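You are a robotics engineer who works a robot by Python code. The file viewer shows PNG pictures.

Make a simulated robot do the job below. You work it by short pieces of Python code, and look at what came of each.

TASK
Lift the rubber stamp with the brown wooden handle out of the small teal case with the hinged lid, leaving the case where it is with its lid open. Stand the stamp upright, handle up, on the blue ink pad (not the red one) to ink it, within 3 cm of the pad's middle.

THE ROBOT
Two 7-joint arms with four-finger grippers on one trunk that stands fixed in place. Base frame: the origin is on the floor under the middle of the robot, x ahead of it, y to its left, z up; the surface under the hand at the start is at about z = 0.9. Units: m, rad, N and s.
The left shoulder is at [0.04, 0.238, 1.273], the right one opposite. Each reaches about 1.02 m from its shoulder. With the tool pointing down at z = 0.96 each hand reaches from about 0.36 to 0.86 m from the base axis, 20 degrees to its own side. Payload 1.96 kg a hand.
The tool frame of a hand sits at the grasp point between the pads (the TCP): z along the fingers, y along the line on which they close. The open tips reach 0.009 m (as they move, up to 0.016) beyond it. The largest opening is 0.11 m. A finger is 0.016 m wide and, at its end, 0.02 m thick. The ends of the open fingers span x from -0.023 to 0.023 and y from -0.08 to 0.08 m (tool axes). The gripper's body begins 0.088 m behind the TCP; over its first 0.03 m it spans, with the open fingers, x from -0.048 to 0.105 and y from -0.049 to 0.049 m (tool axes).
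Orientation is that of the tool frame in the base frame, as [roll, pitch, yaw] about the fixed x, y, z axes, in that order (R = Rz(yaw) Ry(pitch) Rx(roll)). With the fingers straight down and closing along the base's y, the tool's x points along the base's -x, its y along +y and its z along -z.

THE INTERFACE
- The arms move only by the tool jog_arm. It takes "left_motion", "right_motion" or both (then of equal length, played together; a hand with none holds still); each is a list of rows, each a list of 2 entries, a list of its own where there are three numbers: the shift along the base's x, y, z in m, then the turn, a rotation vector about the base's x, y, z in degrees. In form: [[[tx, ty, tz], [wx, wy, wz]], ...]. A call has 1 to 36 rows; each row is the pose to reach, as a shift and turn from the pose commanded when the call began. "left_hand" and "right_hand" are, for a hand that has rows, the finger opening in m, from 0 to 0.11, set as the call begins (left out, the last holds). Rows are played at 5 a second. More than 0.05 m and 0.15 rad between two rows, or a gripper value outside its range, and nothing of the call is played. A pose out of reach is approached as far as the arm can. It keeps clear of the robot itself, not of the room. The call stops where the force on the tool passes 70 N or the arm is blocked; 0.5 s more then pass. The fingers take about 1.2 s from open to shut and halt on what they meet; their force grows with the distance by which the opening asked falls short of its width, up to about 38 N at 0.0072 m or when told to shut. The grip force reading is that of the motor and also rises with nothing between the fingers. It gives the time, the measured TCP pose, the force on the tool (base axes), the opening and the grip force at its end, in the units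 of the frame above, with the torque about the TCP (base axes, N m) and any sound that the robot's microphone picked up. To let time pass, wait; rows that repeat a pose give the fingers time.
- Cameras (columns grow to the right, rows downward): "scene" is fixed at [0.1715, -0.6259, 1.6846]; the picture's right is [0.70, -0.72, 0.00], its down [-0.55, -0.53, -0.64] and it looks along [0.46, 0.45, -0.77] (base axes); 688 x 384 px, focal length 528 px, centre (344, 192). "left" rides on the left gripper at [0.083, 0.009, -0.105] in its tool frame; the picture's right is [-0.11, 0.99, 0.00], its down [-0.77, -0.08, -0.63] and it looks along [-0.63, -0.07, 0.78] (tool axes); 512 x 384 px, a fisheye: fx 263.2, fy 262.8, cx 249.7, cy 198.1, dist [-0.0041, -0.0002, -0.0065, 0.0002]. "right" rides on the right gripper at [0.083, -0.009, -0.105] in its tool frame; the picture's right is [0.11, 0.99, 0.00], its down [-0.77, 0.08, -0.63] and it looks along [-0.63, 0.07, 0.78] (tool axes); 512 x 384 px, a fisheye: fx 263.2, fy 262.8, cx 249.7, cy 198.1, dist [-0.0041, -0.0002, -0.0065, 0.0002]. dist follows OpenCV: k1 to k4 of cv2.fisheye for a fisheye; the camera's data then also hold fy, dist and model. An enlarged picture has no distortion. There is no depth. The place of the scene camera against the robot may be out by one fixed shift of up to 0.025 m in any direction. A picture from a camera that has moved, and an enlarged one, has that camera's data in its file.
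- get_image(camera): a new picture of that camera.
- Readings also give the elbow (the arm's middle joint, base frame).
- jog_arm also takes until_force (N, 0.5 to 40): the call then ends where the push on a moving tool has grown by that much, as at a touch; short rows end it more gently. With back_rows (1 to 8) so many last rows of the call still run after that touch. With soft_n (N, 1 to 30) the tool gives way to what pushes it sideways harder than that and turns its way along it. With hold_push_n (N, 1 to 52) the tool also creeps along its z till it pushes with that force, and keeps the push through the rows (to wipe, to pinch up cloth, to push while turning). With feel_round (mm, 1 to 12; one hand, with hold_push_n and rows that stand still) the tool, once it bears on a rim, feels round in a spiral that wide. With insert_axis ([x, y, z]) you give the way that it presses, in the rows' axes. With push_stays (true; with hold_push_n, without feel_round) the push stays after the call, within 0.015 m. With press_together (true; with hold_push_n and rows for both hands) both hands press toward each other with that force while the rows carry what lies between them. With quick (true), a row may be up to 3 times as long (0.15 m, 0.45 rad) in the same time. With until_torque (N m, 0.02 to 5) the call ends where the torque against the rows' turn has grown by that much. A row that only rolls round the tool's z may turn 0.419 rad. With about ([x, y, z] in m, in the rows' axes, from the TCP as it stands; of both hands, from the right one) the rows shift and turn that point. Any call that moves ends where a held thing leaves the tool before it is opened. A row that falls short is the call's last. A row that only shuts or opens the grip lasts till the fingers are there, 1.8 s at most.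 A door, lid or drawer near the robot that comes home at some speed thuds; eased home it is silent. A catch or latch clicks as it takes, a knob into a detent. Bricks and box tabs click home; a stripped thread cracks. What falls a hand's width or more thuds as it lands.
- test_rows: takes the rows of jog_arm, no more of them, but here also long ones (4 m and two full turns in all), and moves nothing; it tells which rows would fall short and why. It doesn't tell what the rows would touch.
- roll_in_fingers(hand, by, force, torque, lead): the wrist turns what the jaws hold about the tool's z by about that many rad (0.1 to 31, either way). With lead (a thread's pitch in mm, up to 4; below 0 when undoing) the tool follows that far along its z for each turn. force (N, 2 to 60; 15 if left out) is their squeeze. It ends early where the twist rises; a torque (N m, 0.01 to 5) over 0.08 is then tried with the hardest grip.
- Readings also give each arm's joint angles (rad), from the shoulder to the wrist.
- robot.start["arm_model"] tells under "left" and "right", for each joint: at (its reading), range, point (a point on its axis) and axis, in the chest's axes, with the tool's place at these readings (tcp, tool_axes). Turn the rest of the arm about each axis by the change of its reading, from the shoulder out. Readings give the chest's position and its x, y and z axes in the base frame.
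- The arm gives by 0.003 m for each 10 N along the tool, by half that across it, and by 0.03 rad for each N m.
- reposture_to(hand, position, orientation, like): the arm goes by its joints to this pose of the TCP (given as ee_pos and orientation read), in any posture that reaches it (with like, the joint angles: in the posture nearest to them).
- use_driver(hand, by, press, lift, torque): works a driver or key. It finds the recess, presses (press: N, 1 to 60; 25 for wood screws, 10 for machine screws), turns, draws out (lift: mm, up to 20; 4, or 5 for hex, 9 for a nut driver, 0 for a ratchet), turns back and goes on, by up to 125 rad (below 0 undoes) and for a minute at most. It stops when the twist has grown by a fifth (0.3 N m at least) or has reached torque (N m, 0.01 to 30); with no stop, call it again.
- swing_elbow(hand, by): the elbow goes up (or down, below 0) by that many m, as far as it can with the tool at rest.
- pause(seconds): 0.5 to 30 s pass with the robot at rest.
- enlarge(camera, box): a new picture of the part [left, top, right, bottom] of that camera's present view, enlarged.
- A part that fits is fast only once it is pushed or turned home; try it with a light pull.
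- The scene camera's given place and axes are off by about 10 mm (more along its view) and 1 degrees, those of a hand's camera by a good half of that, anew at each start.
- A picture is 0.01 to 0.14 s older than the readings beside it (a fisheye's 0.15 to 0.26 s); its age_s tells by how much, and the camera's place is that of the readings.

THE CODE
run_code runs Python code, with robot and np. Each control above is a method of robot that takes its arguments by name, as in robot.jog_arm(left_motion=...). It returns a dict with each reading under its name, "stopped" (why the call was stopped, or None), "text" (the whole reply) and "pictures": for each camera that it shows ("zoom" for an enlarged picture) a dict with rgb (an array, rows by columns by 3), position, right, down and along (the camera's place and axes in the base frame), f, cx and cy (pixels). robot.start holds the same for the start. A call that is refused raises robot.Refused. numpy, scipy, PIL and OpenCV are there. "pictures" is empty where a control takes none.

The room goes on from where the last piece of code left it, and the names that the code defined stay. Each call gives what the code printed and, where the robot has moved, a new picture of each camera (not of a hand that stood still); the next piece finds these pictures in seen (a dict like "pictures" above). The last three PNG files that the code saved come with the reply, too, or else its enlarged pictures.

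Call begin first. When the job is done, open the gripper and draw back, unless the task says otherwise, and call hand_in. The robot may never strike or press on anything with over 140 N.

Request:
begin()

```text
The code runs in /workdir/runs/start0.
t: 0.0
left_ee_pos: [0.4463, 0.0069, 1.1789]
left_orientation: [-3.139, 0.0, 2.705]
left_wrist_force: [0.0, 0.0, -0.7]
left_torque: [-0.03, 0.01, 0.02]
left_grip_width: 0.11
left_gripper_force: 0.1
left_joint angles: [1.97, 0.33, -1.667, 2.002, -1.747, 1.744, -2.484]
left_elbow: [0.4355, 0.3487, 1.4397]
right_ee_pos: [0.498, -0.5672, 1.1727]
right_orientation: [3.14, 0.002, 2.701]
right_wrist_force: [1.1, 0.1, 0.2]
right_torque: [0.02, -0.01, -0.02]
right_grip_width: 0.1099
right_gripper_force: 0.0
right_joint angles: [1.536, -0.049, 1.185, 1.681, 0.534, 2.557, 0.925]
right_elbow: [0.4851, -0.2479, 1.2709]
chest position: [-0.0004, 0.0, 1.2723]
chest axes: [[1.0, 0.0, 0.0], [0.0, 1.0, 0.0], [0.0, 0.0, 1.0]]
at 0 s; pictures: scene, right, left
```

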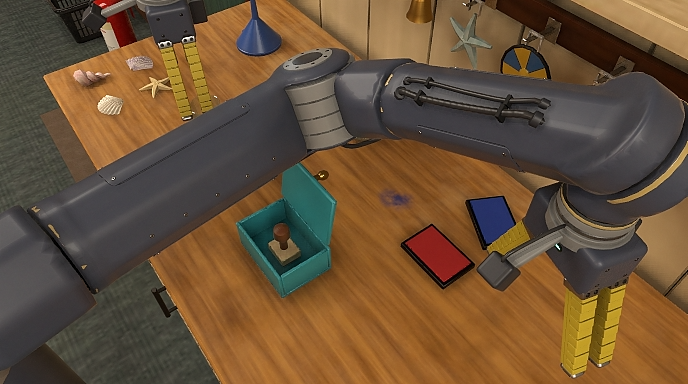

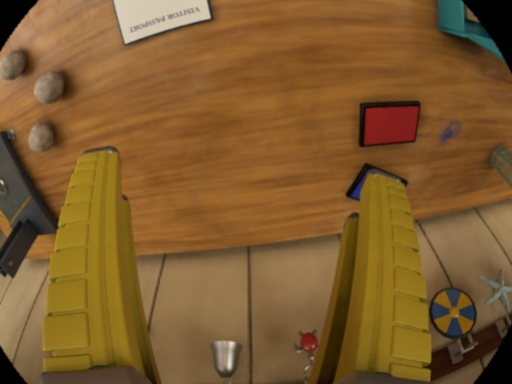

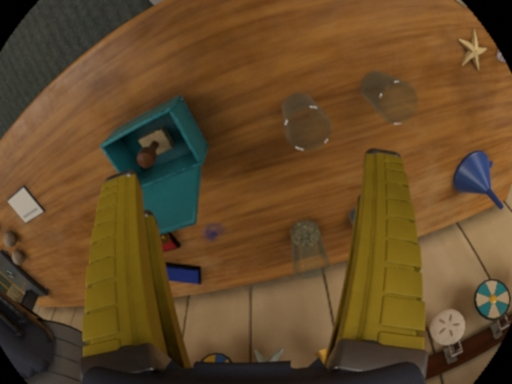

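```python
import numpy as np
from PIL import Image
print(robot.start.keys())
for k,v in robot.start['pictures'].items():
    print(k,{a:b for a,b in v.items() if a!='rgb'})
print(robot.start['arm_model'])
z1=robot.enlarge(camera='scene',box=[220,140,370,310])
z2=robot.enlarge(camera='scene',box=[380,170,550,310])
z3=robot.enlarge(camera='left',box=[90,80,240,260])
print(z1['text'])
print({a:b for a,b in z1['pictures']['zoom'].items() if a!='rgb'})
print({a:b for a,b in z3['pictures']['zoom'].items() if a!='rgb'})
```

```text
dict_keys(['stopped', 'text', 't', 'left_ee_pos', 'left_orientation', 'left_wrist_force', 'left_torque', 'left_grip_width', 'left_gripper_force', 'left_joint angles', 'left_elbow', 'right_ee_pos', 'right_orientation', 'right_wrist_force', 'right_torque', 'right_grip_width', 'right_gripper_force', 'right_joint angles', 'right_elbow', 'chest position', 'chest axes', 'pictures', 'arm_model'])
scene {'position': array([ 0.1715, -0.6259,  1.6846]), 'right': array([ 0.6962, -0.7178,  0.    ]), 'down': array([-0.5495, -0.5329, -0.6434]), 'along': array([ 0.4619,  0.448 , -0.7655]), 'f': 527.5, 'cx': 344.0, 'cy': 192.0, 'age_s': 0.072}
right {'position': array([ 0.4199, -0.5391,  1.2758]), 'right': array([ 3.266e-01,  9.452e-01, -9.000e-04]), 'down': array([ 0.7341, -0.2531,  0.6301]), 'along': array([ 0.5953, -0.2065, -0.7766]), 'f': 263.2, 'cx': 249.7, 'cy': 198.1, 'fy': 262.8, 'dist': array([-0.0041, -0.0002, -0.0065,  0.0002]), 'model': 'fisheye', 'age_s': 0.202}
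left {'position': array([0.3762, 0.0495, 1.2836]), 'right': array([ 5.171e-01,  8.560e-01, -3.000e-04]), 'down': array([ 0.6646, -0.4013,  0.6303]), 'along': array([ 0.5393, -0.3261, -0.7764]), 'f': 263.2, 'cx': 249.7, 'cy': 198.1, 'fy': 262.8, 'dist': array([-0.0041, -0.0002, -0.0065,  0.0002]), 'model': 'fisheye', 'age_s': 0.19}
{'left': {'at': [1.9703, 0.32987, -1.66696, 2.00189, -1.74725, 1.74341, -2.48308], 'range': [[-1.15192, 2.96706], [-0.40143, 2.56563], [-2.56563, 2.56563], [0.03491, 2.51327], [-2.86234, 2.86234], [-2.86234, 2.86234], [-3.00197, 3.00197]], 'point': [[0.04, 0.1611, 0.0], [0.04, 0.2383, 0.0], [0.1557, 0.2813, 0.0488], [0.4368, 0.3505, 0.164], [0.4609, 0.2383, 0.1624], [0.4468, 0.0068, 0.1343], [0.4468, 0.0068, 0.0793]], 'axis': [[0.0, -1.0, 0.0], [-0.3889, 0.0, 0.9213], [-0.8716, -0.3239, -0.3679], [0.3584, 0.0909, -0.9291], [0.0604, 0.9909, 0.1202], [0.7699, 0.3972, 0.4995], [0.0003, 0.0012, 1.0]], 'slides': [False, False, False, False, False, False, False], 'tcp': [0.4468, 0.0066, -0.0935], 'tool_axes': [[-0.9062, 0.4228, -0.0002], [0.4228, 0.9062, -0.0012], [-0.0003, -0.0012, -1.0]]}, 'right': {'at': [1.53572, -0.04835, 1.18473, 1.68145, 0.53477, 2.55761, 0.92433], 'range': [[-1.15192, 2.96706], [-0.40143, 2.56563], [-2.56563, 2.56563], [0.03491, 2.51327], [-2.86234, 2.86234], [-2.86234, 2.86234], [-3.00197, 3.00197]], 'point': [[0.04, -0.1611, 0.0], [0.04, -0.2383, 0.0], [0.1725, -0.2319, -0.0046], [0.4836, -0.2475, -0.0031], [0.5109, -0.351, 0.0385], [0.4986, -0.567, 0.1264], [0.4987, -0.5671, 0.0714]], 'axis': [[0.0, -1.0, 0.0], [-0.035, 0.0, -0.9994], [0.9982, 0.0483, -0.035], [-0.0143, -0.3761, -0.9265], [-0.0526, -0.925, 0.3763], [0.4037, -0.7668, -0.4991], [0.0006, -0.0011, -1.0]], 'slides': [False, False, False, False, False, False, False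], 'tcp': [0.4988, -0.5673, -0.1015], 'tool_axes': [[-0.9049, 0.4256, -0.001], [0.4256, 0.9049, -0.0007], [0.0006, -0.0011, -1.0]]}}
2.26 times; it has an f, cx and cy of its own
{'position': array([ 0.1715, -0.6259,  1.6846]), 'right': array([ 0.6962, -0.7178,  0.    ]), 'down': array([-0.5495, -0.5329, -0.6434]), 'along': array([ 0.4619,  0.448 , -0.7655]), 'f': 1191.6, 'cx': 454.7, 'cy': 117.5, 'age_s': 0.072}
{'position': array([0.3762, 0.0495, 1.2836]), 'right': array([ 5.171e-01,  8.560e-01, -3.000e-04]), 'down': array([ 0.6646, -0.4013,  0.6303]), 'along': array([ 0.5393, -0.3261, -0.7764]), 'f': 610.0, 'cx': 499.1, 'cy': 343.1, 'age_s': 0.19}
at 0 s; pictures: 002_zoom.png, 003_zoom.png, 004_zoom.png
```

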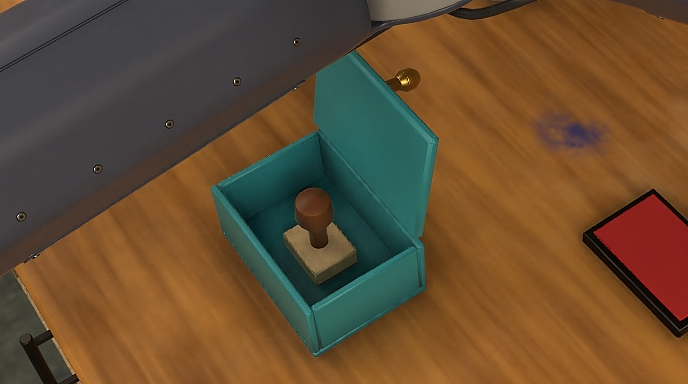

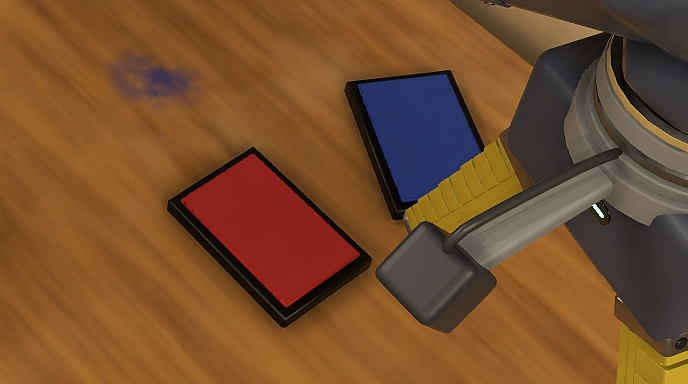

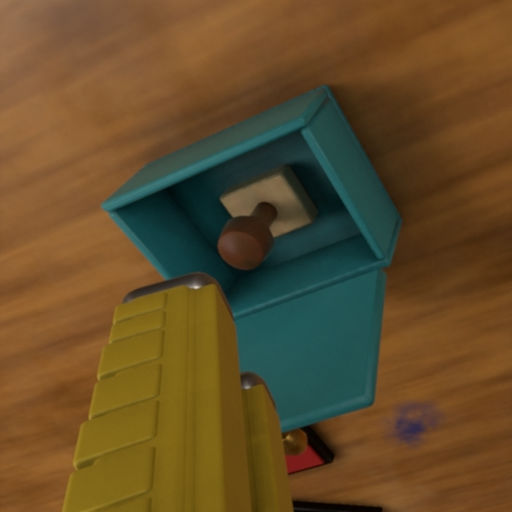

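```python
import cv2
from scipy.spatial.transform import Rotation as Rot
def ray(c,u,v):
    if c.get('model')=='fisheye':
        K=np.array([[c['f'],0,c['cx']],[0,c['fy'],c['cy']],[0,0,1.]])
        p=cv2.fisheye.undistortPoints(np.array([[[u,v]]],float),K,np.array(c['dist'],float))[0,0]
        x,y=p
    else:
        x=(u-c['cx'])/c['f'];y=(v-c['cy'])/c['f']
    d=x*np.array(c['right'])+y*np.array(c['down'])+np.array(c['along'])
    return np.array(c['position']),d/np.linalg.norm(d)
def onz(c,u,v,z):
    p,d=ray(c,u,v);return p+d*(z-p[2])/d[2]
def tri(*obs):
    A=np.zeros((3,3));b=np.zeros(3)
    rs=[ray(*o) for o in obs]
    for p,d in rs:
        M=np.eye(3)-np.outer(d,d);A+=M;b+=M@p
    X=np.linalg.solve(A,b)
    return X,[float(np.linalg.norm((np.eye(3)-np.outer(d,d))@(X-p))) for p,d in rs]
def proj(c,X):
    d=np.array(X)-np.array(c['position'])
    x,y,z=d@np.array(c['right']),d@np.array(c['down']),d@np.array(c['along'])
    if c.get('model')=='fisheye':
        r=np.hypot(x,y);th=np.arctan2(r,z);k=c['dist']
        td=th*(1+k[0]*th**2+k[1]*th**4+k[2]*th**6+k[3]*th**8)
        return np.array([c['cx']+c['f']*td*x/r,c['cy']+c['fy']*td*y/r])
    return np.array([c['cx']+c['f']*x/z,c['cy']+c['f']*y/z])
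np.set_printoptions(precision=4,suppress=True)
Z1,Z2,Z3=[z['pictures']['zoom'] for z in (z1,z2,z3)]
S0=robot.start['pictures']
print('knob',tri((Z1,313,208),(Z3,245,243)))
print('rim near-left (+y,-x)',tri((Z1,214,187),(Z3,304,125)))
print('rim near-right (-y,-x)',tri((Z1,312,310),(Z3,104,207)))
print('rim hinge +y',tri((Z1,320,132),(Z3,385,262)))
print('lid knob',tri((Z1,408,79),(Z3,294,442)))
print('bottom -y-x',onz(Z1,315,355,.9),'bottom -y+x',onz(Z1,425,287,.9))
for z in (0.91,):
  print('red',[onz(Z2,*p,z) for p in [(168,202),(255,148),(371,258),(284,320)]])
  print('blue',[onz(Z2,*p,z) for p in [(347,82),(452,70),(397,213)]])
  print('red R',[onz(S0['right'],*p,z) for p in [(360,102),(420,101),(416,141),(360,146)]])
  print('blue R',[onz(S0['right'],*p,z) for p in [(365,164),(407,181),(346,195)]])
for n,p in dict(g1=(305,122),g2=(392,100),g3=(306,238)).items(): print(n,onz(S0['left'],*p,.9))
```

```text
knob (array([ 0.4652, -0.1844,  0.9541]), [0.008353417702939863, 0.008353417702939826])
rim near-left (+y,-x) (array([ 0.4301, -0.1074,  0.9441]), [0.00781388290744181, 0.007813882907441666])
rim near-right (-y,-x) (array([ 0.4068, -0.245 ,  0.9467]), [0.0102945799779447, 0.010294579977944592])
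rim hinge +y (array([ 0.5253, -0.1249,  0.9409]), [0.007427359785207368, 0.007427359785207339])
lid knob (array([ 0.5562, -0.2006,  1.0386]), [0.006586262667958559, 0.006586262667958728])
bottom -y-x [ 0.4092 -0.252   0.9   ] bottom -y+x [ 0.5069 -0.2688  0.9   ]
red [array([ 0.6232, -0.3282,  0.91  ]), array([ 0.6967, -0.3417,  0.91  ]), array([ 0.6793, -0.447 ,  0.91  ]), array([ 0.6059, -0.4347,  0.91  ])]
blue [array([ 0.7859, -0.3522,  0.91  ]), array([ 0.8455, -0.3983,  0.91  ]), array([ 0.719 , -0.4393,  0.91  ])]
red R [array([ 0.5782, -0.4187,  0.91  ]), array([ 0.5984, -0.3091,  0.91  ]), array([ 0.6733, -0.3185,  0.91  ]), array([ 0.655 , -0.4287,  0.91  ])]
blue R [array([ 0.6934, -0.4229,  0.91  ]), array([ 0.759 , -0.3357,  0.91  ]), array([ 0.7515, -0.465 ,  0.91  ])]
g1 [0.5553 0.0429 0.9   ]
g2 [0.586  0.1934 0.9   ]
g3 [ 0.8036 -0.0641  0.9   ]
at 0 s; pictures: none, as the robot has not moved
```

```python
last=dict(robot.start)
def pose(hand,r=None):
    r=r or last
    return np.array(r[hand+'_ee_pos']),Rot.from_euler('xyz',r[hand+'_orientation'])
def Rdown(yaw_deg):
    # yaw 0: tool y along base +y, tool x along base -x
    return Rot.from_euler('z',yaw_deg,degrees=True)*Rot.from_matrix(np.diag([-1.,1,-1]))
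def rows_to(hand,pos=None,R=None,step=0.03,astep=6,hold=0,nmin=1):
    p0,R0=pose(hand)
    d=np.zeros(3) if pos is None else np.array(pos)-p0
    w=np.zeros(3) if R is None else (R*R0.inv()).as_rotvec(degrees=True)
    n=int(max(nmin,np.ceil(np.linalg.norm(d)/step),np.ceil(np.linalg.norm(w)/astep)))
    rows=[[(d*i/n).tolist(),(w*i/n).tolist()] for i in range(1,n+1)]
    return rows+[rows[-1]]*hold
def show(r,hand):
    print(hand,'t',r['t'],'stopped',r['stopped'],'pos',r[hand+'_ee_pos'],'ori',r[hand+'_orientation'],'F',r[hand+'_wrist_force'],'T',r[hand+'_torque'],'w',r[hand+'_grip_width'],'gf',r[hand+'_gripper_force'],'elbow',r[hand+'_elbow'])
def jog(hand,rows,grip=None,**kw):
    a={hand+'_motion':rows}
    if grip is not None:a[hand+'_hand']=grip
    r=robot.jog_arm(**a,**kw)
    last.update({k:v for k,v in r.items() if k!='pictures'})
    show(r,hand)
    for line in r['text'].split('\n'):
        if 'sound' in line.lower() or 'short' in line.lower(): print('  !!',line)
    return r
def goto(hand,pos=None,R=None,grip=None,step=0.03,astep=6,hold=0,**kw):
    return jog(hand,rows_to(hand,pos,R,step,astep,hold),grip,**kw)
r=goto('left',[0.4463,0.13,1.19])
print(robot.test_rows(right_motion=rows_to('right',[0.77,-0.40,0.97],Rdown(-10)))['text'])
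r=goto('right',[0.62,-0.42,1.14],Rdown(-20))
print(r['text'])
```

```text
left t 1.5 stopped None pos [0.4472, 0.1298, 1.1904] ori [-3.138, 0.002, 2.705] F [0.3, -0.7, -0.5] T [-0.02, 0.02, -0.01] w 0.11 gf 0.1 elbow [0.3825, 0.4687, 1.4371]
every row is in reach
right t 3.4 stopped None pos [0.6217, -0.4202, 1.1405] ori [-3.138, -0.001, 2.791] F [0.5, -0.6, -0.4] T [0.04, 0.0, 0.0] w 0.1099 gf 0.1 elbow [0.4696, -0.141, 1.2367]
t: 3.4
left_ee_pos: [0.4473, 0.1294, 1.1906]
left_orientation: [-3.141, 0.0, 2.705]
left_wrist_force: [0.2, -0.5, -0.1]
left_torque: [0.01, -0.01, -0.02]
left_grip_width: 0.11
left_gripper_force: 0.0
left_joint angles: [2.032, 0.62, -1.721, 2.135, -1.744, 1.782, -2.662]
left_elbow: [0.384, 0.469, 1.4398]
right_ee_pos: [0.6217, -0.4202, 1.1405]
right_orientation: [-3.138, -0.001, 2.791]
right_wrist_force: [0.5, -0.6, -0.4]
right_torque: [0.04, 0.0, 0.0]
right_grip_width: 0.1099
right_gripper_force: 0.1
right_joint angles: [1.457, -0.298, 1.131, 1.532, 0.649, 2.585, 1.258]
right_elbow: [0.4696, -0.141, 1.2367]
right joints allow a turn about the tool's z of: [1.92, -5.411]
chest position: [-0.0005, -0.0002, 1.2723]
chest axes: [[1.0, -0.0001, 0.0001], [0.0001, 1.0, 0.0001], [-0.0001, -0.0001, 1.0]]
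at 3 s; pictures: scene, right, left
```

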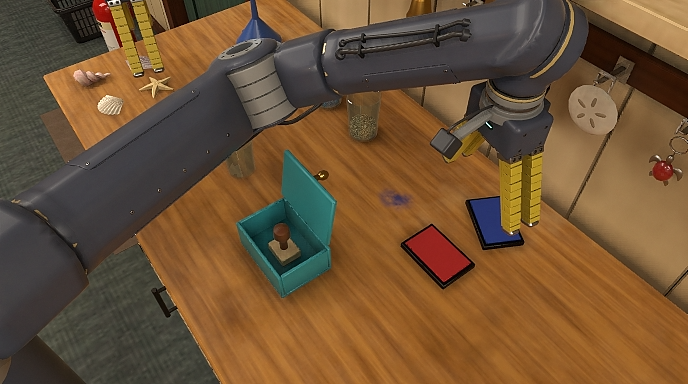

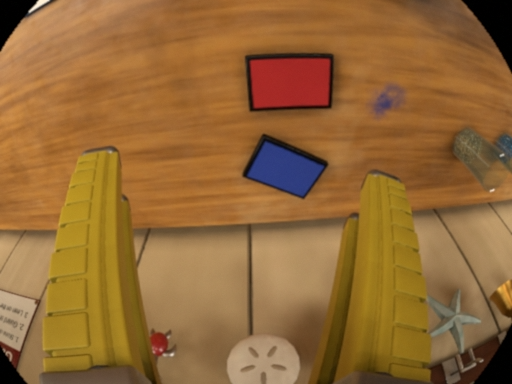

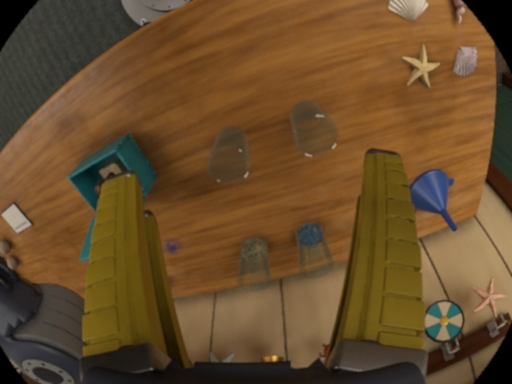

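```python
A=seen['right']
za=robot.enlarge(camera='right',box=[225,40,345,210])['pictures']['zoom']
r=goto('right',[0.76,-0.40,1.06],Rdown(-20))
zb=robot.enlarge(camera='right',box=[150,0,350,200])['pictures']['zoom']
Image.fromarray(za['rgb']).save('za.png');Image.fromarray(zb['rgb']).save('zb.png')
```

```text
right t 5.2 stopped stopped in row 3 (right hand): the arm was blocked (hand on something outside); the commanded pose is now the measured one pos [0.6444, -0.4134, 1.1098] ori [-3.138, -0.009, 2.791] F [-1.1, 0.7, -0.4] T [0.02, 0.01, 0.03] w 0.1099 gf 0.2 elbow [0.4711, -0.1429, 1.215]
at 5 s; pictures: scene, right, za.png, zb.png
```

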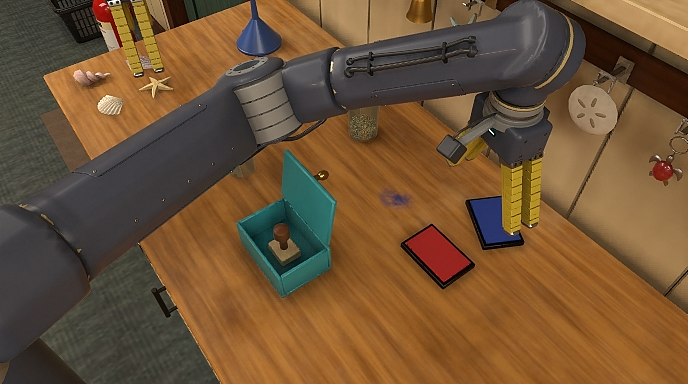

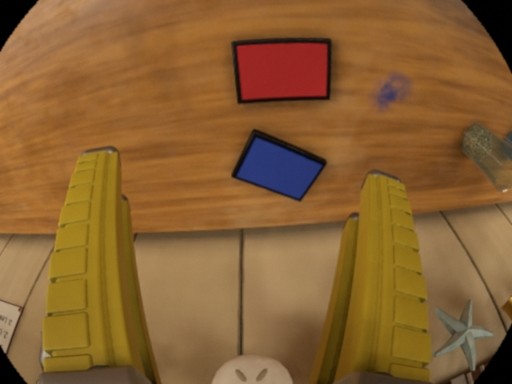

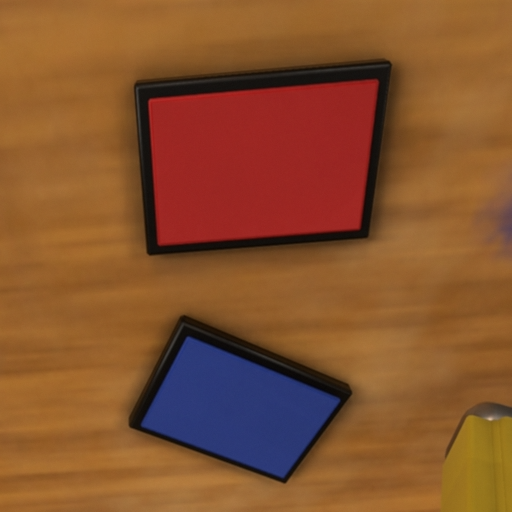

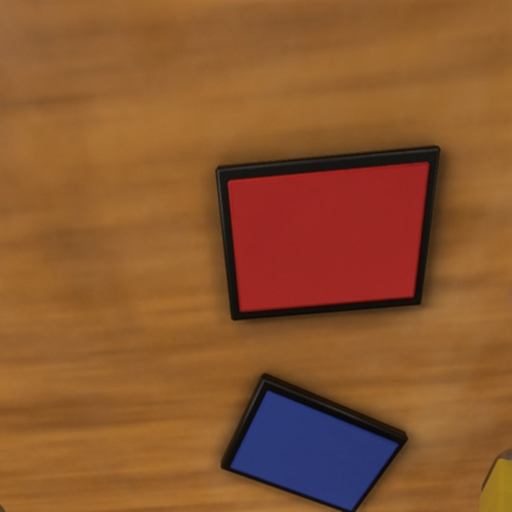

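```python
print(r['text'])
B=seen['right']
s1=robot.enlarge(camera='scene',box=[400,0,688,170])['pictures']['zoom']
l1=robot.get_image(camera='left')['pictures']['left']
Image.fromarray(s1['rgb']).resize((1376,768)).save('s1.png')
Image.fromarray(l1['rgb']).resize((1024,768)).save('l1.png')
```

```text
t: 5.2
left_ee_pos: [0.4472, 0.1296, 1.1905]
left_orientation: [-3.139, 0.0, 2.705]
left_wrist_force: [-0.4, 0.3, 0.9]
left_torque: [0.0, 0.01, -0.01]
left_grip_width: 0.11
left_gripper_force: 0.0
left_joint angles: [2.032, 0.618, -1.721, 2.135, -1.744, 1.782, -2.662]
left_elbow: [0.384, 0.469, 1.4398]
right_ee_pos: [0.6444, -0.4134, 1.1098]
right_orientation: [-3.138, -0.009, 2.791]
right_wrist_force: [-1.1, 0.7, -0.4]
right_torque: [0.02, 0.01, 0.03]
right_grip_width: 0.1099
right_gripper_force: 0.2
right_joint angles: [1.401, -0.283, 1.108, 1.454, 0.747, 2.571, 1.36]
right_elbow: [0.4711, -0.1429, 1.215]
right joints allow a turn about the tool's z of: [1.745, -5.411]
the right wrist leant on something, up to 39 N
chest position: [-0.0006, 0.0, 1.2723]
chest axes: [[1.0, 0.0001, 0.0001], [-0.0001, 1.0, 0.0], [-0.0001, 0.0, 1.0]]
stops so far: 1
stopped in row 3 (right hand): the arm was blocked (hand on something outside); the commanded pose is now the measured one
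at 5 s; pictures: s1.png, l1.png
```

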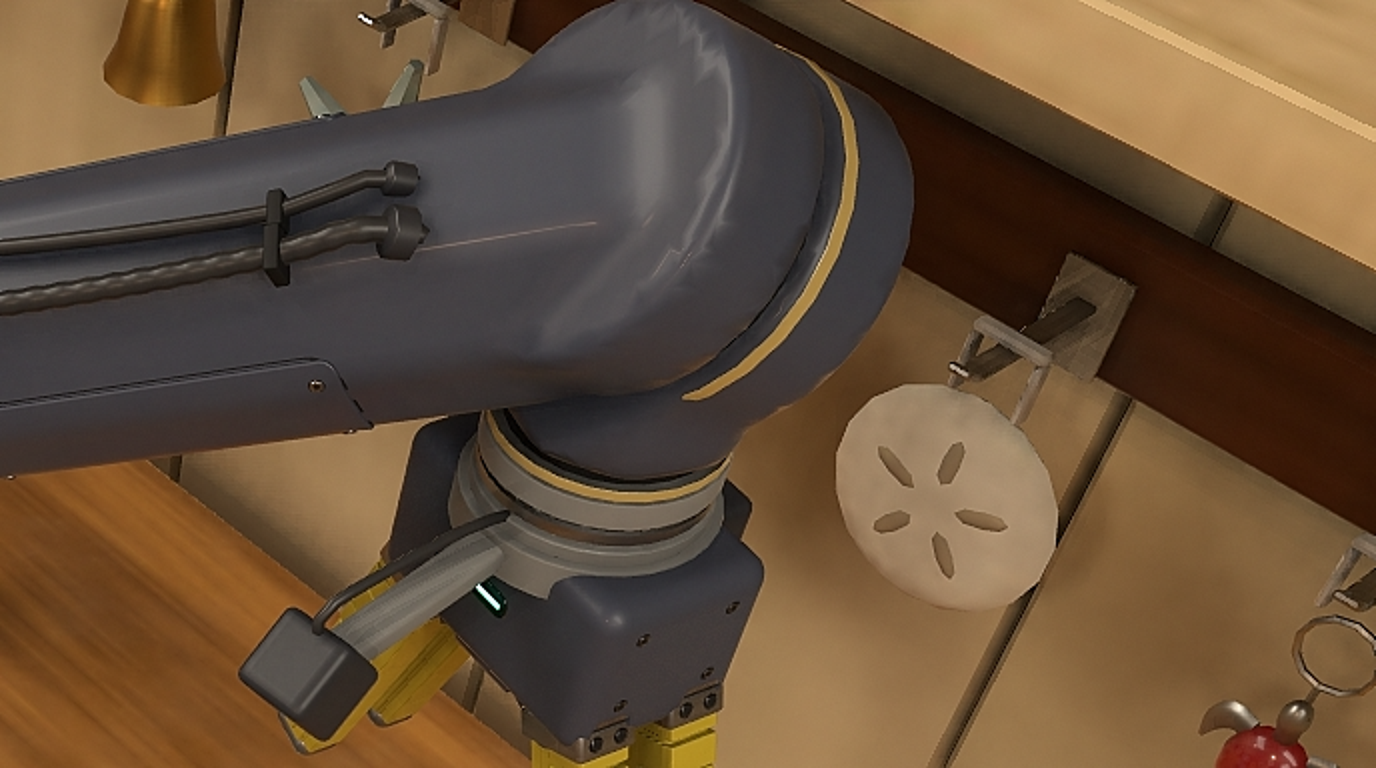

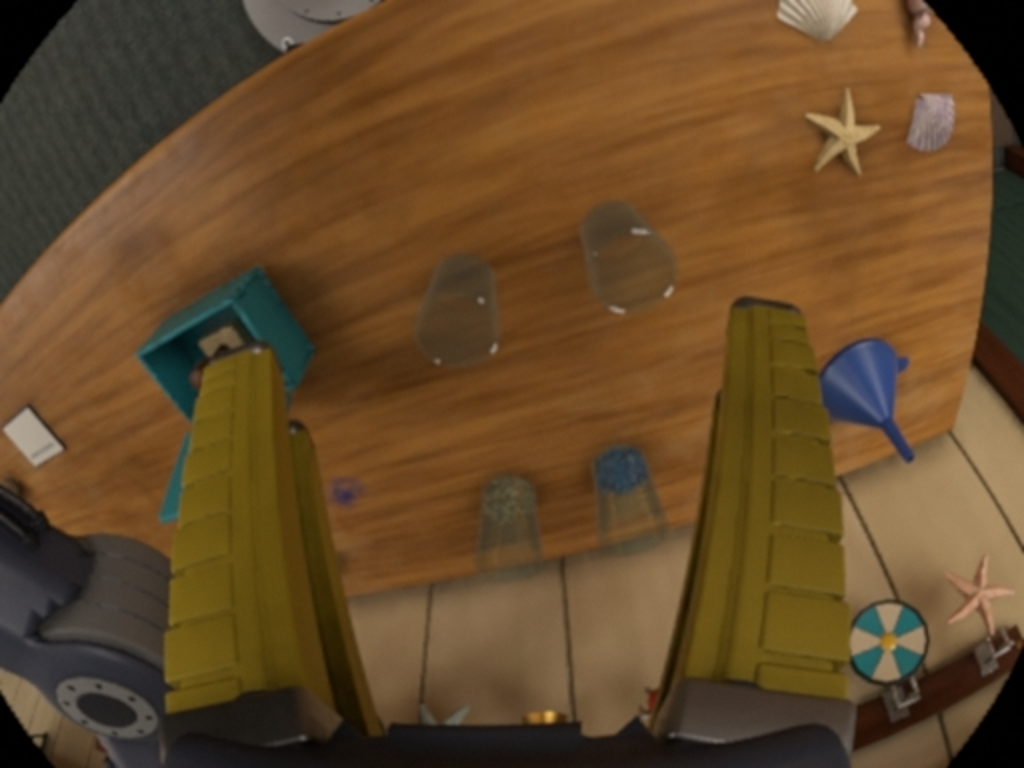

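```python
r=goto('right',[0.54,-0.42,1.12],step=0.02)
print(r['text'])
C=robot.get_image(camera='right')['pictures']['right']
s2=robot.enlarge(camera='scene',box=[400,0,688,200])['pictures']['zoom']
Image.fromarray(s2['rgb']).resize((1376,768)).save('s2.png')
def colcorners(c,which):
    im=c['rgb'].astype(int);R,G,Bb=im[...,0],im[...,1],im[...,2]
    m=((Bb>R+25)&(Bb>G+20)) if which=='blue' else ((R>2.6*G)&(R>110))
    n,lab,st,_=cv2.connectedComponentsWithStats(m.astype(np.uint8))
    k=1+np.argmax(st[1:,4]);cnt=max(cv2.findContours((lab==k).astype(np.uint8),cv2.RETR_EXTERNAL,cv2.CHAIN_APPROX_NONE)[0],key=len)
    return cv2.approxPolyDP(cnt,0.03*cv2.arcLength(cnt,True),True)[:,0]
for nm,c in (('za',za),('zb',zb)):
    for w in('blue','red'):
        q=colcorners(c,w);P=np.array([onz(c,*p,0.912) for p in q]);print(nm,w,q.tolist(),P[:,:2].round(3).tolist(),P.mean(0))
```

```text
right t 6.8 stopped None pos [0.5405, -0.4209, 1.1201] ori [-3.141, -0.005, 2.79] F [-0.5, 0.0, -0.7] T [-0.01, 0.0, -0.02] w 0.1099 gf 0.5 elbow [0.4583, -0.1036, 1.2359]
t: 6.8
left_ee_pos: [0.4474, 0.1296, 1.1905]
left_orientation: [-3.139, 0.0, 2.705]
left_wrist_force: [-0.2, -0.2, 0.5]
left_torque: [-0.02, 0.0, 0.01]
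left_grip_width: 0.11
left_gripper_force: 0.1
left_joint angles: [2.032, 0.62, -1.721, 2.135, -1.744, 1.782, -2.662]
left_elbow: [0.3822, 0.4664, 1.433]
right_ee_pos: [0.5405, -0.4209, 1.1201]
right_orientation: [-3.141, -0.005, 2.79]
right_wrist_force: [-0.5, 0.0, -0.7]
right_torque: [-0.01, 0.0, -0.02]
right_grip_width: 0.1099
right_gripper_force: 0.5
right_joint angles: [1.454, -0.377, 1.208, 1.826, 0.639, 2.459, 1.112]
right_elbow: [0.4583, -0.1036, 1.2359]
right joints allow a turn about the tool's z of: [2.094, -4.189]
chest position: [-0.0004, -0.0001, 1.2723]
chest axes: [[1.0, 0.0, 0.0], [0.0, 1.0, 0.0], [0.0, 0.0, 1.0]]
stops so far: 1
za blue [[187, 336], [141, 426], [283, 477], [339, 398]] [[0.708, -0.419], [0.759, -0.458], [0.819, -0.379], [0.768, -0.341]] [ 0.7635 -0.3994  0.912 ]
za red [[377, 81], [150, 99], [158, 243], [358, 228]] [[0.609, -0.315], [0.592, -0.412], [0.654, -0.423], [0.671, -0.325]] [ 0.6314 -0.3688  0.912 ]
zb blue [[267, 391], [230, 466], [351, 510], [397, 443]] [[0.706, -0.42], [0.756, -0.46], [0.818, -0.38], [0.766, -0.341]] [ 0.7615 -0.4003  0.912 ]
zb red [[427, 163], [229, 181], [240, 309], [411, 296]] [[0.606, -0.315], [0.589, -0.413], [0.651, -0.424], [0.668, -0.326]] [ 0.6286 -0.3697  0.912 ]
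at 7 s; pictures: scene, right, s2.png
```

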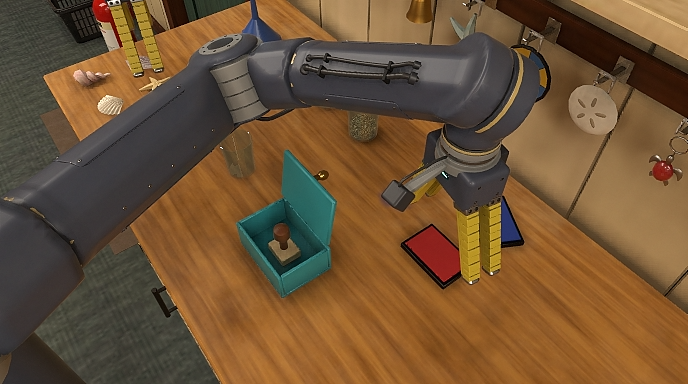

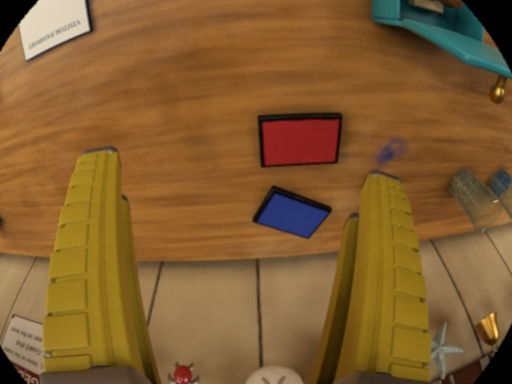

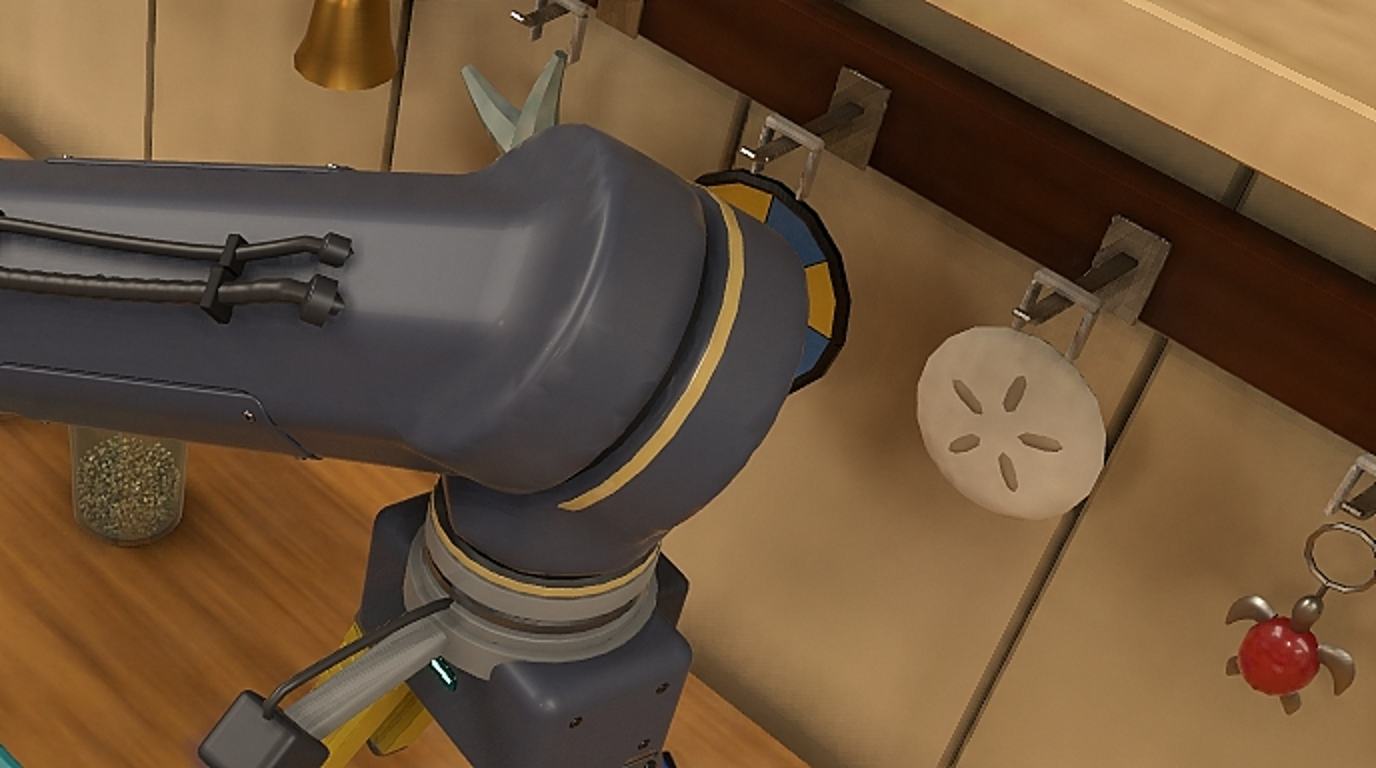

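```python
SC=seen['scene']
print('wall base',[onz(C,*p,.9) for p in [(132,262),(258,258),(420,238)]],[onz(B,*p,.9) for p in [(135,233),(241,228),(420,212)]])
print('wall base scene',[onz(SC,*p,.9) for p in [(568,219),(688,314),(405,91)]])
print('sand dollar',tri((A,263,373),(SC,593,109)))
print('turtle',tri((A,160,343),(C,183,375),(SC,662,171)))
print('turtle R only',tri((A,160,343),(C,183,375),(S0['right'],308,341)))
print('wheel',tri((S0['right'],453,312),(S0['scene'],526,68)))
print('star',tri((A,453,318),(B,463,335),(C,438,349),(S0['right'],499,290)),tri((A,453,318),(S0['scene'],468,38)))
M=robot.start['arm_model']
CH=np.array([0,0,1.2723])
def fk(q,hand='right'):
    m=M[hand];Rr=Rot.identity();t=np.zeros(3);pts=[];axs=[]
    for i in range(7):
        p=np.array(m['point'][i]);a=np.array(m['axis'][i]);a=a/np.linalg.norm(a)
        pts.append(Rr.apply(p)+t+CH);axs.append(Rr.apply(a))
        Ri=Rot.from_rotvec(a*(q[i]-m['at'][i]))
        t=Rr.apply(p-Ri.apply(p))+t;Rr=Rr*Ri
    return Rr.apply(m['tcp'])+t+CH,Rr*Rot.from_matrix(np.array(m['tool_axes']).T),np.array(pts),np.array(axs)
p,R_,pts,axs=fk([1.401, -0.283, 1.108, 1.454, 0.747, 2.571, 1.36]);print(p,R_.as_euler('xyz'));print(pts);print(axs)
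for z in (1.25,1.3,1.35,1.4):print(z,[onz(SC,*p,z) for p in [(595,0),(688,60)]],[onz(SC,*p,z) for p in [(637,0),(688,30)]])
```

```text
wall base [array([ 0.8251, -0.7576,  0.9   ]), array([ 0.8638, -0.483 ,  0.9   ]), array([ 0.9109, -0.1287,  0.9   ])] [array([ 0.8366, -0.6807,  0.9   ]), array([ 0.8666, -0.4838,  0.9   ]), array([ 0.917 , -0.1511,  0.9   ])]
wall base scene [array([ 0.8883, -0.512 ,  0.9   ]), array([ 0.8484, -0.7489,  0.9   ]), array([ 0.9626, -0.0554,  0.9   ])]
sand dollar (array([ 0.8648, -0.469 ,  1.1646]), [0.006337134305747357, 0.006337134305747186])
turtle (array([ 0.8421, -0.5989,  1.1347]), [0.0024312724640605863, 0.002074030499539128, 0.0005947699140747467])
turtle R only (array([ 0.8149, -0.583 ,  1.1418]), [0.0023203910962998936, 0.002645260191067592, 0.0013766907744355663])
wheel (array([ 0.892 , -0.3296,  1.1456]), [0.013335678427208984, 0.013335678427209036])
star (array([ 0.8786, -0.2049,  1.1509]), [0.0005400917271745301, 0.0031864598884243198, 0.001099220806486081, 0.003007402018087816]) (array([ 0.891 , -0.2125,  1.15  ]), [0.013402563786551875, 0.013402563786551764])
[ 0.6447 -0.4125  1.1081] [-3.1386 -0.0095  2.7909]
[[ 0.04   -0.1611  1.2723]
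 [ 0.04   -0.2383  1.2723]
 [ 0.1656 -0.2013  1.2508]
 [ 0.4694 -0.1431  1.2137]
 [ 0.5466 -0.2209  1.2482]
 [ 0.6469 -0.4126  1.336 ]
 [ 0.6465 -0.4125  1.281 ]]
[[ 0.     -1.      0.    ]
 [-0.1689  0.     -0.9856]
 [ 0.9464  0.2792 -0.1622]
 [-0.0283 -0.4287 -0.903 ]
 [ 0.4298 -0.8208  0.3762]
 [ 0.728  -0.4609 -0.5076]
 [-0.0099  0.0005 -1.    ]]
1.25 [array([ 0.9839, -0.3802,  1.25  ]), array([ 0.9289, -0.5445,  1.25  ])] [array([ 1.0292, -0.4269,  1.25  ]), array([ 1.0016, -0.516 ,  1.25  ])]
1.3 [array([ 0.8904, -0.4084,  1.3   ]), array([ 0.8417, -0.5538,  1.3   ])] [array([ 0.9306, -0.4498,  1.3   ]), array([ 0.9061, -0.5287,  1.3   ])]
1.35 [array([ 0.797 , -0.4367,  1.35  ]), array([ 0.7546, -0.5632,  1.35  ])] [array([ 0.8319, -0.4727,  1.35  ]), array([ 0.8106, -0.5413,  1.35  ])]
1.4 [array([ 0.7035, -0.465 ,  1.4   ]), array([ 0.6675, -0.5726,  1.4   ])] [array([ 0.7332, -0.4956,  1.4   ]), array([ 0.7151, -0.554 ,  1.4   ])]
at 7 s; pictures: none, as the robot has not moved
```

```python
def Rt(yaw,tilt):
    # fingers point down and forward (away from the robot) by tilt
    return Rot.from_euler('z',yaw,degrees=True)*Rot.from_euler('y',-tilt,degrees=True)*Rot.from_matrix(np.diag([-1.,1,-1]))
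print(Rt(-10,30).as_matrix())
r=robot.swing_elbow(hand='right',by=0.15);last.update({k:v for k,v in r.items() if k!='pictures'});print(r['text'])
rows=rows_to('right',[0.60,-0.42,1.12],Rt(-15,40),astep=5)
print(robot.test_rows(right_motion=rows)['text'])
```

```text
[[-0.8529  0.1736  0.4924]
 [ 0.1504  0.9848 -0.0868]
 [-0.5     0.     -0.866 ]]
t: 7.6
left_ee_pos: [0.4472, 0.1297, 1.1906]
left_orientation: [-3.139, 0.0, 2.705]
left_wrist_force: [-1.2, -0.1, 0.2]
left_torque: [0.01, -0.05, -0.01]
left_grip_width: 0.11
left_gripper_force: 0.0
left_joint angles: [2.032, 0.62, -1.721, 2.135, -1.744, 1.782, -2.662]
left_elbow: [0.3827, 0.4678, 1.4363]
right_ee_pos: [0.5406, -0.421, 1.1202]
right_orientation: [-3.141, -0.009, 2.792]
right_wrist_force: [-0.9, 0.3, 0.3]
right_torque: [0.02, -0.02, -0.03]
right_grip_width: 0.1099
right_gripper_force: 0.2
right_joint angles: [1.566, -0.405, 1.361, 1.822, 0.724, 2.222, 1.279]
right_elbow: [0.4603, -0.0927, 1.2757]
right hand out of reach, approached as far as the arm can: row 1
chest position: [-0.0006, 0.0001, 1.2723]
chest axes: [[1.0, 0.0, 0.0001], [0.0, 1.0, -0.0001], [-0.0001, 0.0001, 1.0]]
stops so far: 1
every row is in reach
at 8 s; pictures: scene
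```

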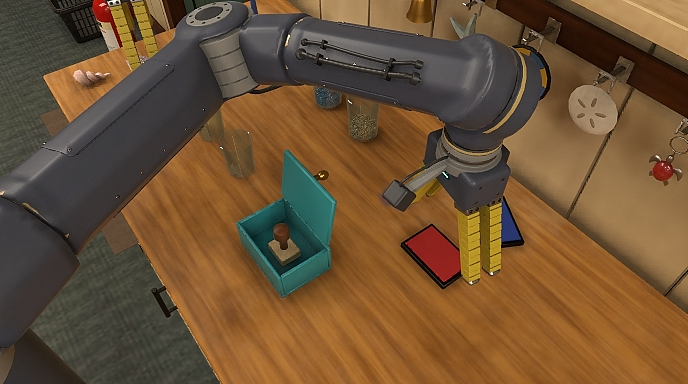

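```python
from scipy.optimize import least_squares
last.update({k:v for k,v in r.items() if k!='pictures'})
lim=np.array(M['right']['range'])
def swivel(pts):
    s=pts[1];w=pts[5];e=pts[3];a=(w-s)/np.linalg.norm(w-s)
    up=np.array([0,0,1.])-a*a[2];up/=np.linalg.norm(up);out=np.cross(a,up)
    return np.degrees(np.arctan2((e-s)@out,(e-s)@up))
def ik(pos,R,sw,q0):
    def f(q):
        p,Rq,pts,_=fk(q)
        return np.r_[(p-pos)*5,(Rq*R.inv()).as_rotvec(),np.radians(swivel(pts)-sw)*.3]
    s=least_squares(f,np.clip(q0,lim[:,0]+1e-3,lim[:,1]-1e-3),bounds=(lim[:,0],lim[:,1]))
    return s.x,np.linalg.norm(s.fun)
qn=np.array(last['right_joint angles']);print('now swivel',swivel(fk(qn)[2]))
for nm,pos,R in [('here',[0.52,-0.52,1.12],Rt(-20,0)),('grasp',[0.465,-0.185,0.96],Rt(-10,20)),('above',[0.465,-0.185,1.1],Rt(-10,20)),('place',[0.762,-0.40,0.97],Rt(-10,20))]:
    q=qn.copy()
    for sw in (-90,-60,-30,0,30,60):
        q,e=ik(np.array(pos),R,sw,q);pts=fk(q)[2]
        print(nm,sw,q.round(2),round(e,4),'elbow',pts[3].round(3),'wrist',pts[5].round(3))
```

```text
now swivel -98.82629411893205
here -90 [ 1.67 -0.21  1.5   1.74  0.79  2.01  1.28] 0.0 elbow [ 0.477 -0.179  1.319] wrist [ 0.52  -0.52   1.348]
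here -60 [ 2.02 -0.15  1.96  1.74  0.74  1.44  1.65] 0.0 elbow [ 0.443 -0.201  1.454] wrist [ 0.52  -0.52   1.348]
here -30 [2.31 0.04 2.37 1.74 0.45 1.   2.1 ] 0.0 elbow [ 0.381 -0.28   1.553] wrist [ 0.52  -0.52   1.348]
here 0 [2.44 0.2  2.57 1.75 0.13 0.85 2.43] 0.069 elbow [ 0.338 -0.345  1.583] wrist [ 0.517 -0.523  1.349]
here 30 [2.46 0.22 2.57 1.75 0.14 0.84 2.42] 0.2228 elbow [ 0.331 -0.354  1.587] wrist [ 0.51 -0.53  1.35]
here 60 [2.48 0.24 2.57 1.76 0.14 0.83 2.4 ] 0.3764 elbow [ 0.324 -0.363  1.59 ] wrist [ 0.503 -0.536  1.351]
grasp -90 [ 2.02 -0.4   2.57  2.37  1.78  1.3   0.84] 0.4997 elbow [ 0.424 -0.082  1.429] wrist [ 0.386 -0.301  1.165]
grasp -60 [ 2.03 -0.4   2.57  2.37  1.77  1.3   0.85] 0.441 elbow [ 0.424 -0.082  1.431] wrist [ 0.387 -0.301  1.167]
grasp -30 [ 2.03 -0.4   2.57  2.37  1.77  1.29  0.86] 0.4342 elbow [ 0.423 -0.082  1.432] wrist [ 0.388 -0.301  1.168]
grasp 0 [ 2.04 -0.4   2.57  2.37  1.76  1.29  0.86] 0.4815 elbow [ 0.423 -0.082  1.433] wrist [ 0.389 -0.301  1.169]
grasp 30 [ 2.04 -0.4   2.57  2.36  1.75  1.28  0.87] 0.5695 elbow [ 0.422 -0.082  1.435] wrist [ 0.39  -0.301  1.17 ]
grasp 60 [ 2.04 -0.4   2.57  2.36  1.75  1.27  0.88] 0.6828 elbow [ 0.422 -0.082  1.436] wrist [ 0.392 -0.301  1.171]
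above -90 [ 2.42 -0.4   2.57  2.42  1.45  1.14  1.15] 0.509 elbow [ 0.333 -0.082  1.566] wrist [ 0.384 -0.3    1.304]
above -60 [ 2.43 -0.4   2.57  2.42  1.45  1.14  1.15] 0.4441 elbow [ 0.332 -0.082  1.567] wrist [ 0.383 -0.3    1.305]
above -30 [ 2.43 -0.4   2.57  2.42  1.45  1.14  1.15] 0.4297 elbow [ 0.331 -0.082  1.568] wrist [ 0.383 -0.3    1.306]
above 0 [ 2.43 -0.4   2.57  2.43  1.45  1.13  1.15] 0.4705 elbow [ 0.33  -0.082  1.569] wrist [ 0.383 -0.3    1.307]
above 30 [ 2.44 -0.4   2.57  2.43  1.45  1.13  1.16] 0.5544 elbow [ 0.33  -0.082  1.57 ] wrist [ 0.382 -0.3    1.308]
above 60 [ 2.44 -0.4   2.57  2.43  1.44  1.13  1.16] 0.6653 elbow [ 0.329 -0.082  1.571] wrist [ 0.382 -0.3    1.309]
place -90 [ 1.45 -0.34  1.6   1.3   1.5   1.47  1.86] 0.0 elbow [ 0.465 -0.123  1.221] wrist [ 0.685 -0.386  1.184]
place -60 [ 1.73 -0.26  2.13  1.3   1.29  1.04  1.94] 0.0 elbow [ 0.472 -0.153  1.323] wrist [ 0.685 -0.387  1.184]
place -30 [ 1.91 -0.08  2.57  1.3   0.96  0.67  2.15] 0.0142 elbow [ 0.466 -0.221  1.394] wrist [ 0.685 -0.387  1.184]
place 0 [ 1.91 -0.07  2.57  1.3   0.96  0.68  2.15] 0.171 elbow [ 0.466 -0.224  1.394] wrist [ 0.686 -0.389  1.185]
place 30 [ 1.91 -0.07  2.57  1.29  0.95  0.69  2.14] 0.3277 elbow [ 0.466 -0.226  1.394] wrist [ 0.686 -0.392  1.186]
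place 60 [ 1.91 -0.06  2.57  1.29  0.95  0.7   2.14] 0.4845 elbow [ 0.466 -0.228  1.394] wrist [ 0.686 -0.395  1.187]
at 8 s; pictures: none, as the robot has not moved
```

```python
def ikall(pos,R,sw,n=12,seed=0):
    rng=np.random.default_rng(seed);out=[]
    for i in range(n):
        q0=np.array([1.9,0.4,-1.6,1.8,0,0,0])+np.r_[rng.normal(0,.2,4),rng.uniform(-2.7,2.7,3)]
        q,e=ik(np.array(pos),R,sw,q0)
        if e<1e-3 and not any(np.abs(q-o).max()<.05 for o in out):out.append(q)
    return out
for nm,pos,R in [('here',[0.45,-0.55,1.17],Rt(-20,20)),('above',[0.465,-0.185,1.1],Rt(-10,20)),('grasp',[0.465,-0.185,0.96],Rt(-10,20)),('place',[0.762,-0.40,0.97],Rt(-10,20))]:
    for sw in (50,80):
        for q in ikall(pos,R,sw,8):
            pts=fk(q)[2];print(nm,sw,q.round(2),'elbow',pts[3].round(3),'wrist',pts[5].round(3))
t=robot.test_rows(right_motion=[[[-0.075,0.236,-0.02],[0,-20,10]]]);print(t['text'])
```

```text
here 50 [-0.02  2.26 -0.26  2.1  -1.58  0.9  -2.54] elbow [ 0.078 -0.586  1.545] wrist [ 0.377 -0.523  1.384]
here 80 [ 0.09  1.86 -0.01  2.1  -1.99  1.51 -2.67] elbow [ 0.061 -0.662  1.402] wrist [ 0.377 -0.523  1.384]
above 50 [ 2.32  0.53 -2.37  2.4  -2.07  1.16 -1.51] elbow [ 0.344 -0.444  1.522] wrist [ 0.388 -0.171  1.314]
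above 80 [ 1.86  0.74 -1.77  2.4  -2.34  1.81 -1.86] elbow [ 0.376 -0.513  1.364] wrist [ 0.388 -0.171  1.314]
grasp 50 [ 1.97  0.49 -2.43  2.37 -2.52  1.23 -1.27] elbow [ 0.419 -0.428  1.403] wrist [ 0.388 -0.171  1.174]
grasp 50 [ 1.97  0.49 -2.43  2.37  1.3  -1.23  2.55] elbow [ 0.419 -0.428  1.403] wrist [ 0.388 -0.172  1.174]
grasp 80 [ 1.54  0.72 -1.87  2.37 -2.71  1.78 -1.79] elbow [ 0.392 -0.508  1.251] wrist [ 0.388 -0.171  1.174]
grasp 80 [ 1.54  0.72 -1.87  2.37  1.54 -1.78  2.45] elbow [ 0.392 -0.508  1.251] wrist [ 0.388 -0.172  1.174]
place 50 [ 1.86  0.64 -2.42  1.3  -1.62  0.87 -2.58] elbow [ 0.4   -0.484  1.353] wrist [ 0.685 -0.386  1.184]
place 80 [ 1.54  0.78 -1.77  1.3  -2.14  1.29 -2.72] elbow [ 0.378 -0.526  1.256] wrist [ 0.685 -0.387  1.184]
right hand would fall short: row 1 (row 1: joint 2, 6 at its end (1 is at the shoulder); short by 0.211 m and 0.332 rad; another posture of the arm reaches the last pose)
at 8 s; pictures: scene
```

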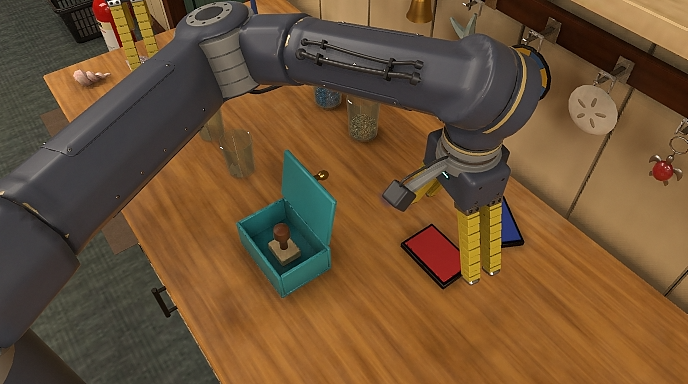

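```python
def ik(pos,R,sw,q0):
    def f(q):
        p,Rq,pts,_=fk(q)
        return np.r_[(p-pos)*5,(Rq*R.inv()).as_rotvec(),np.radians((swivel(pts)-sw+180)%360-180)*.3]
    s=least_squares(f,np.clip(q0,lim[:,0]+1e-3,lim[:,1]-1e-3),bounds=(lim[:,0],lim[:,1]))
    return s.x,np.linalg.norm(s.fun)
def tcp_from_wrist(w,R): return np.array(w)+0.228*R.as_matrix()[:,2]
plan=[((0.44,-0.54,1.39),-25,30,-105),((0.42,-0.54,1.42),-25,50,-125),((0.42,-0.53,1.42),-25,55,-150),((0.42,-0.52,1.42),-20,55,-175),((0.42,-0.50,1.42),-15,55,-200),((0.43,-0.47,1.41),-10,52,-225),((0.44,-0.43,1.39),-10,45,-250),((0.44,-0.38,1.35),-10,40,-275)]
q=qn.copy();W=[]
for w,yaw,tilt,sw in plan:
    R=Rt(yaw,tilt);p=tcp_from_wrist(w,R)
    q2,e=ik(p,R,sw,q)
    mids=[fk(q+(q2-q)*s) for s in np.linspace(0,1,9)]
    print(sw,q2.round(2),round(e,4),'tcp',p.round(3),'elbow',fk(q2)[2][3].round(3),'min elbow z',round(min(m[2][3][2] for m in mids),3),'max tcp x',round(max(m[0][0] for m in mids),3))
    q=q2;W.append((p,R,q2))
```

```text
-105 [ 1.55 -0.12  1.22  1.91  1.22  2.2   1.14] 0.0 tcp [ 0.543 -0.588  1.193] elbow [ 0.483 -0.218  1.274] min elbow z 1.274 max tcp x 0.55
-125 [1.38 0.02 0.93 1.93 1.51 2.47 1.2 ] 0.0 tcp [ 0.578 -0.614  1.273] elbow [ 0.477 -0.275  1.206] min elbow z 1.206 max tcp x 0.578
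-150 [1.15 0.23 0.65 1.95 1.66 2.78 1.36] 0.0 tcp [ 0.589 -0.609  1.289] elbow [ 0.44  -0.357  1.122] min elbow z 1.122 max tcp x 0.589
-175 [0.96 0.51 0.38 1.98 2.08 2.86 1.76] 0.0235 tcp [ 0.596 -0.584  1.289] elbow [ 0.368 -0.466  1.079] min elbow z 1.079 max tcp x 0.597
-200 [0.89 0.76 0.14 2.01 2.71 2.56 2.4 ] 0.0 tcp [ 0.6   -0.548  1.289] elbow [ 0.306 -0.548  1.098] min elbow z 1.079 max tcp x 0.6
-225 [ 0.9   0.83 -0.04  2.05  2.86  2.52  2.59] 0.0836 tcp [ 0.607 -0.501  1.27 ] elbow [ 0.296 -0.564  1.113] min elbow z 1.098 max tcp x 0.607
-250 [ 0.94  0.88 -0.26  2.1   2.86  2.61  2.73] 0.1623 tcp [ 0.599 -0.458  1.229] elbow [ 0.291 -0.575  1.13 ] min elbow z 1.113 max tcp x 0.607
-275 [ 0.97  0.9  -0.5   2.19  2.86  2.64  2.93] 0.2458 tcp [ 0.584 -0.405  1.175] elbow [ 0.293 -0.576  1.136] min elbow z 1.13 max tcp x 0.598
at 8 s; pictures: none, as the robot has not moved
```

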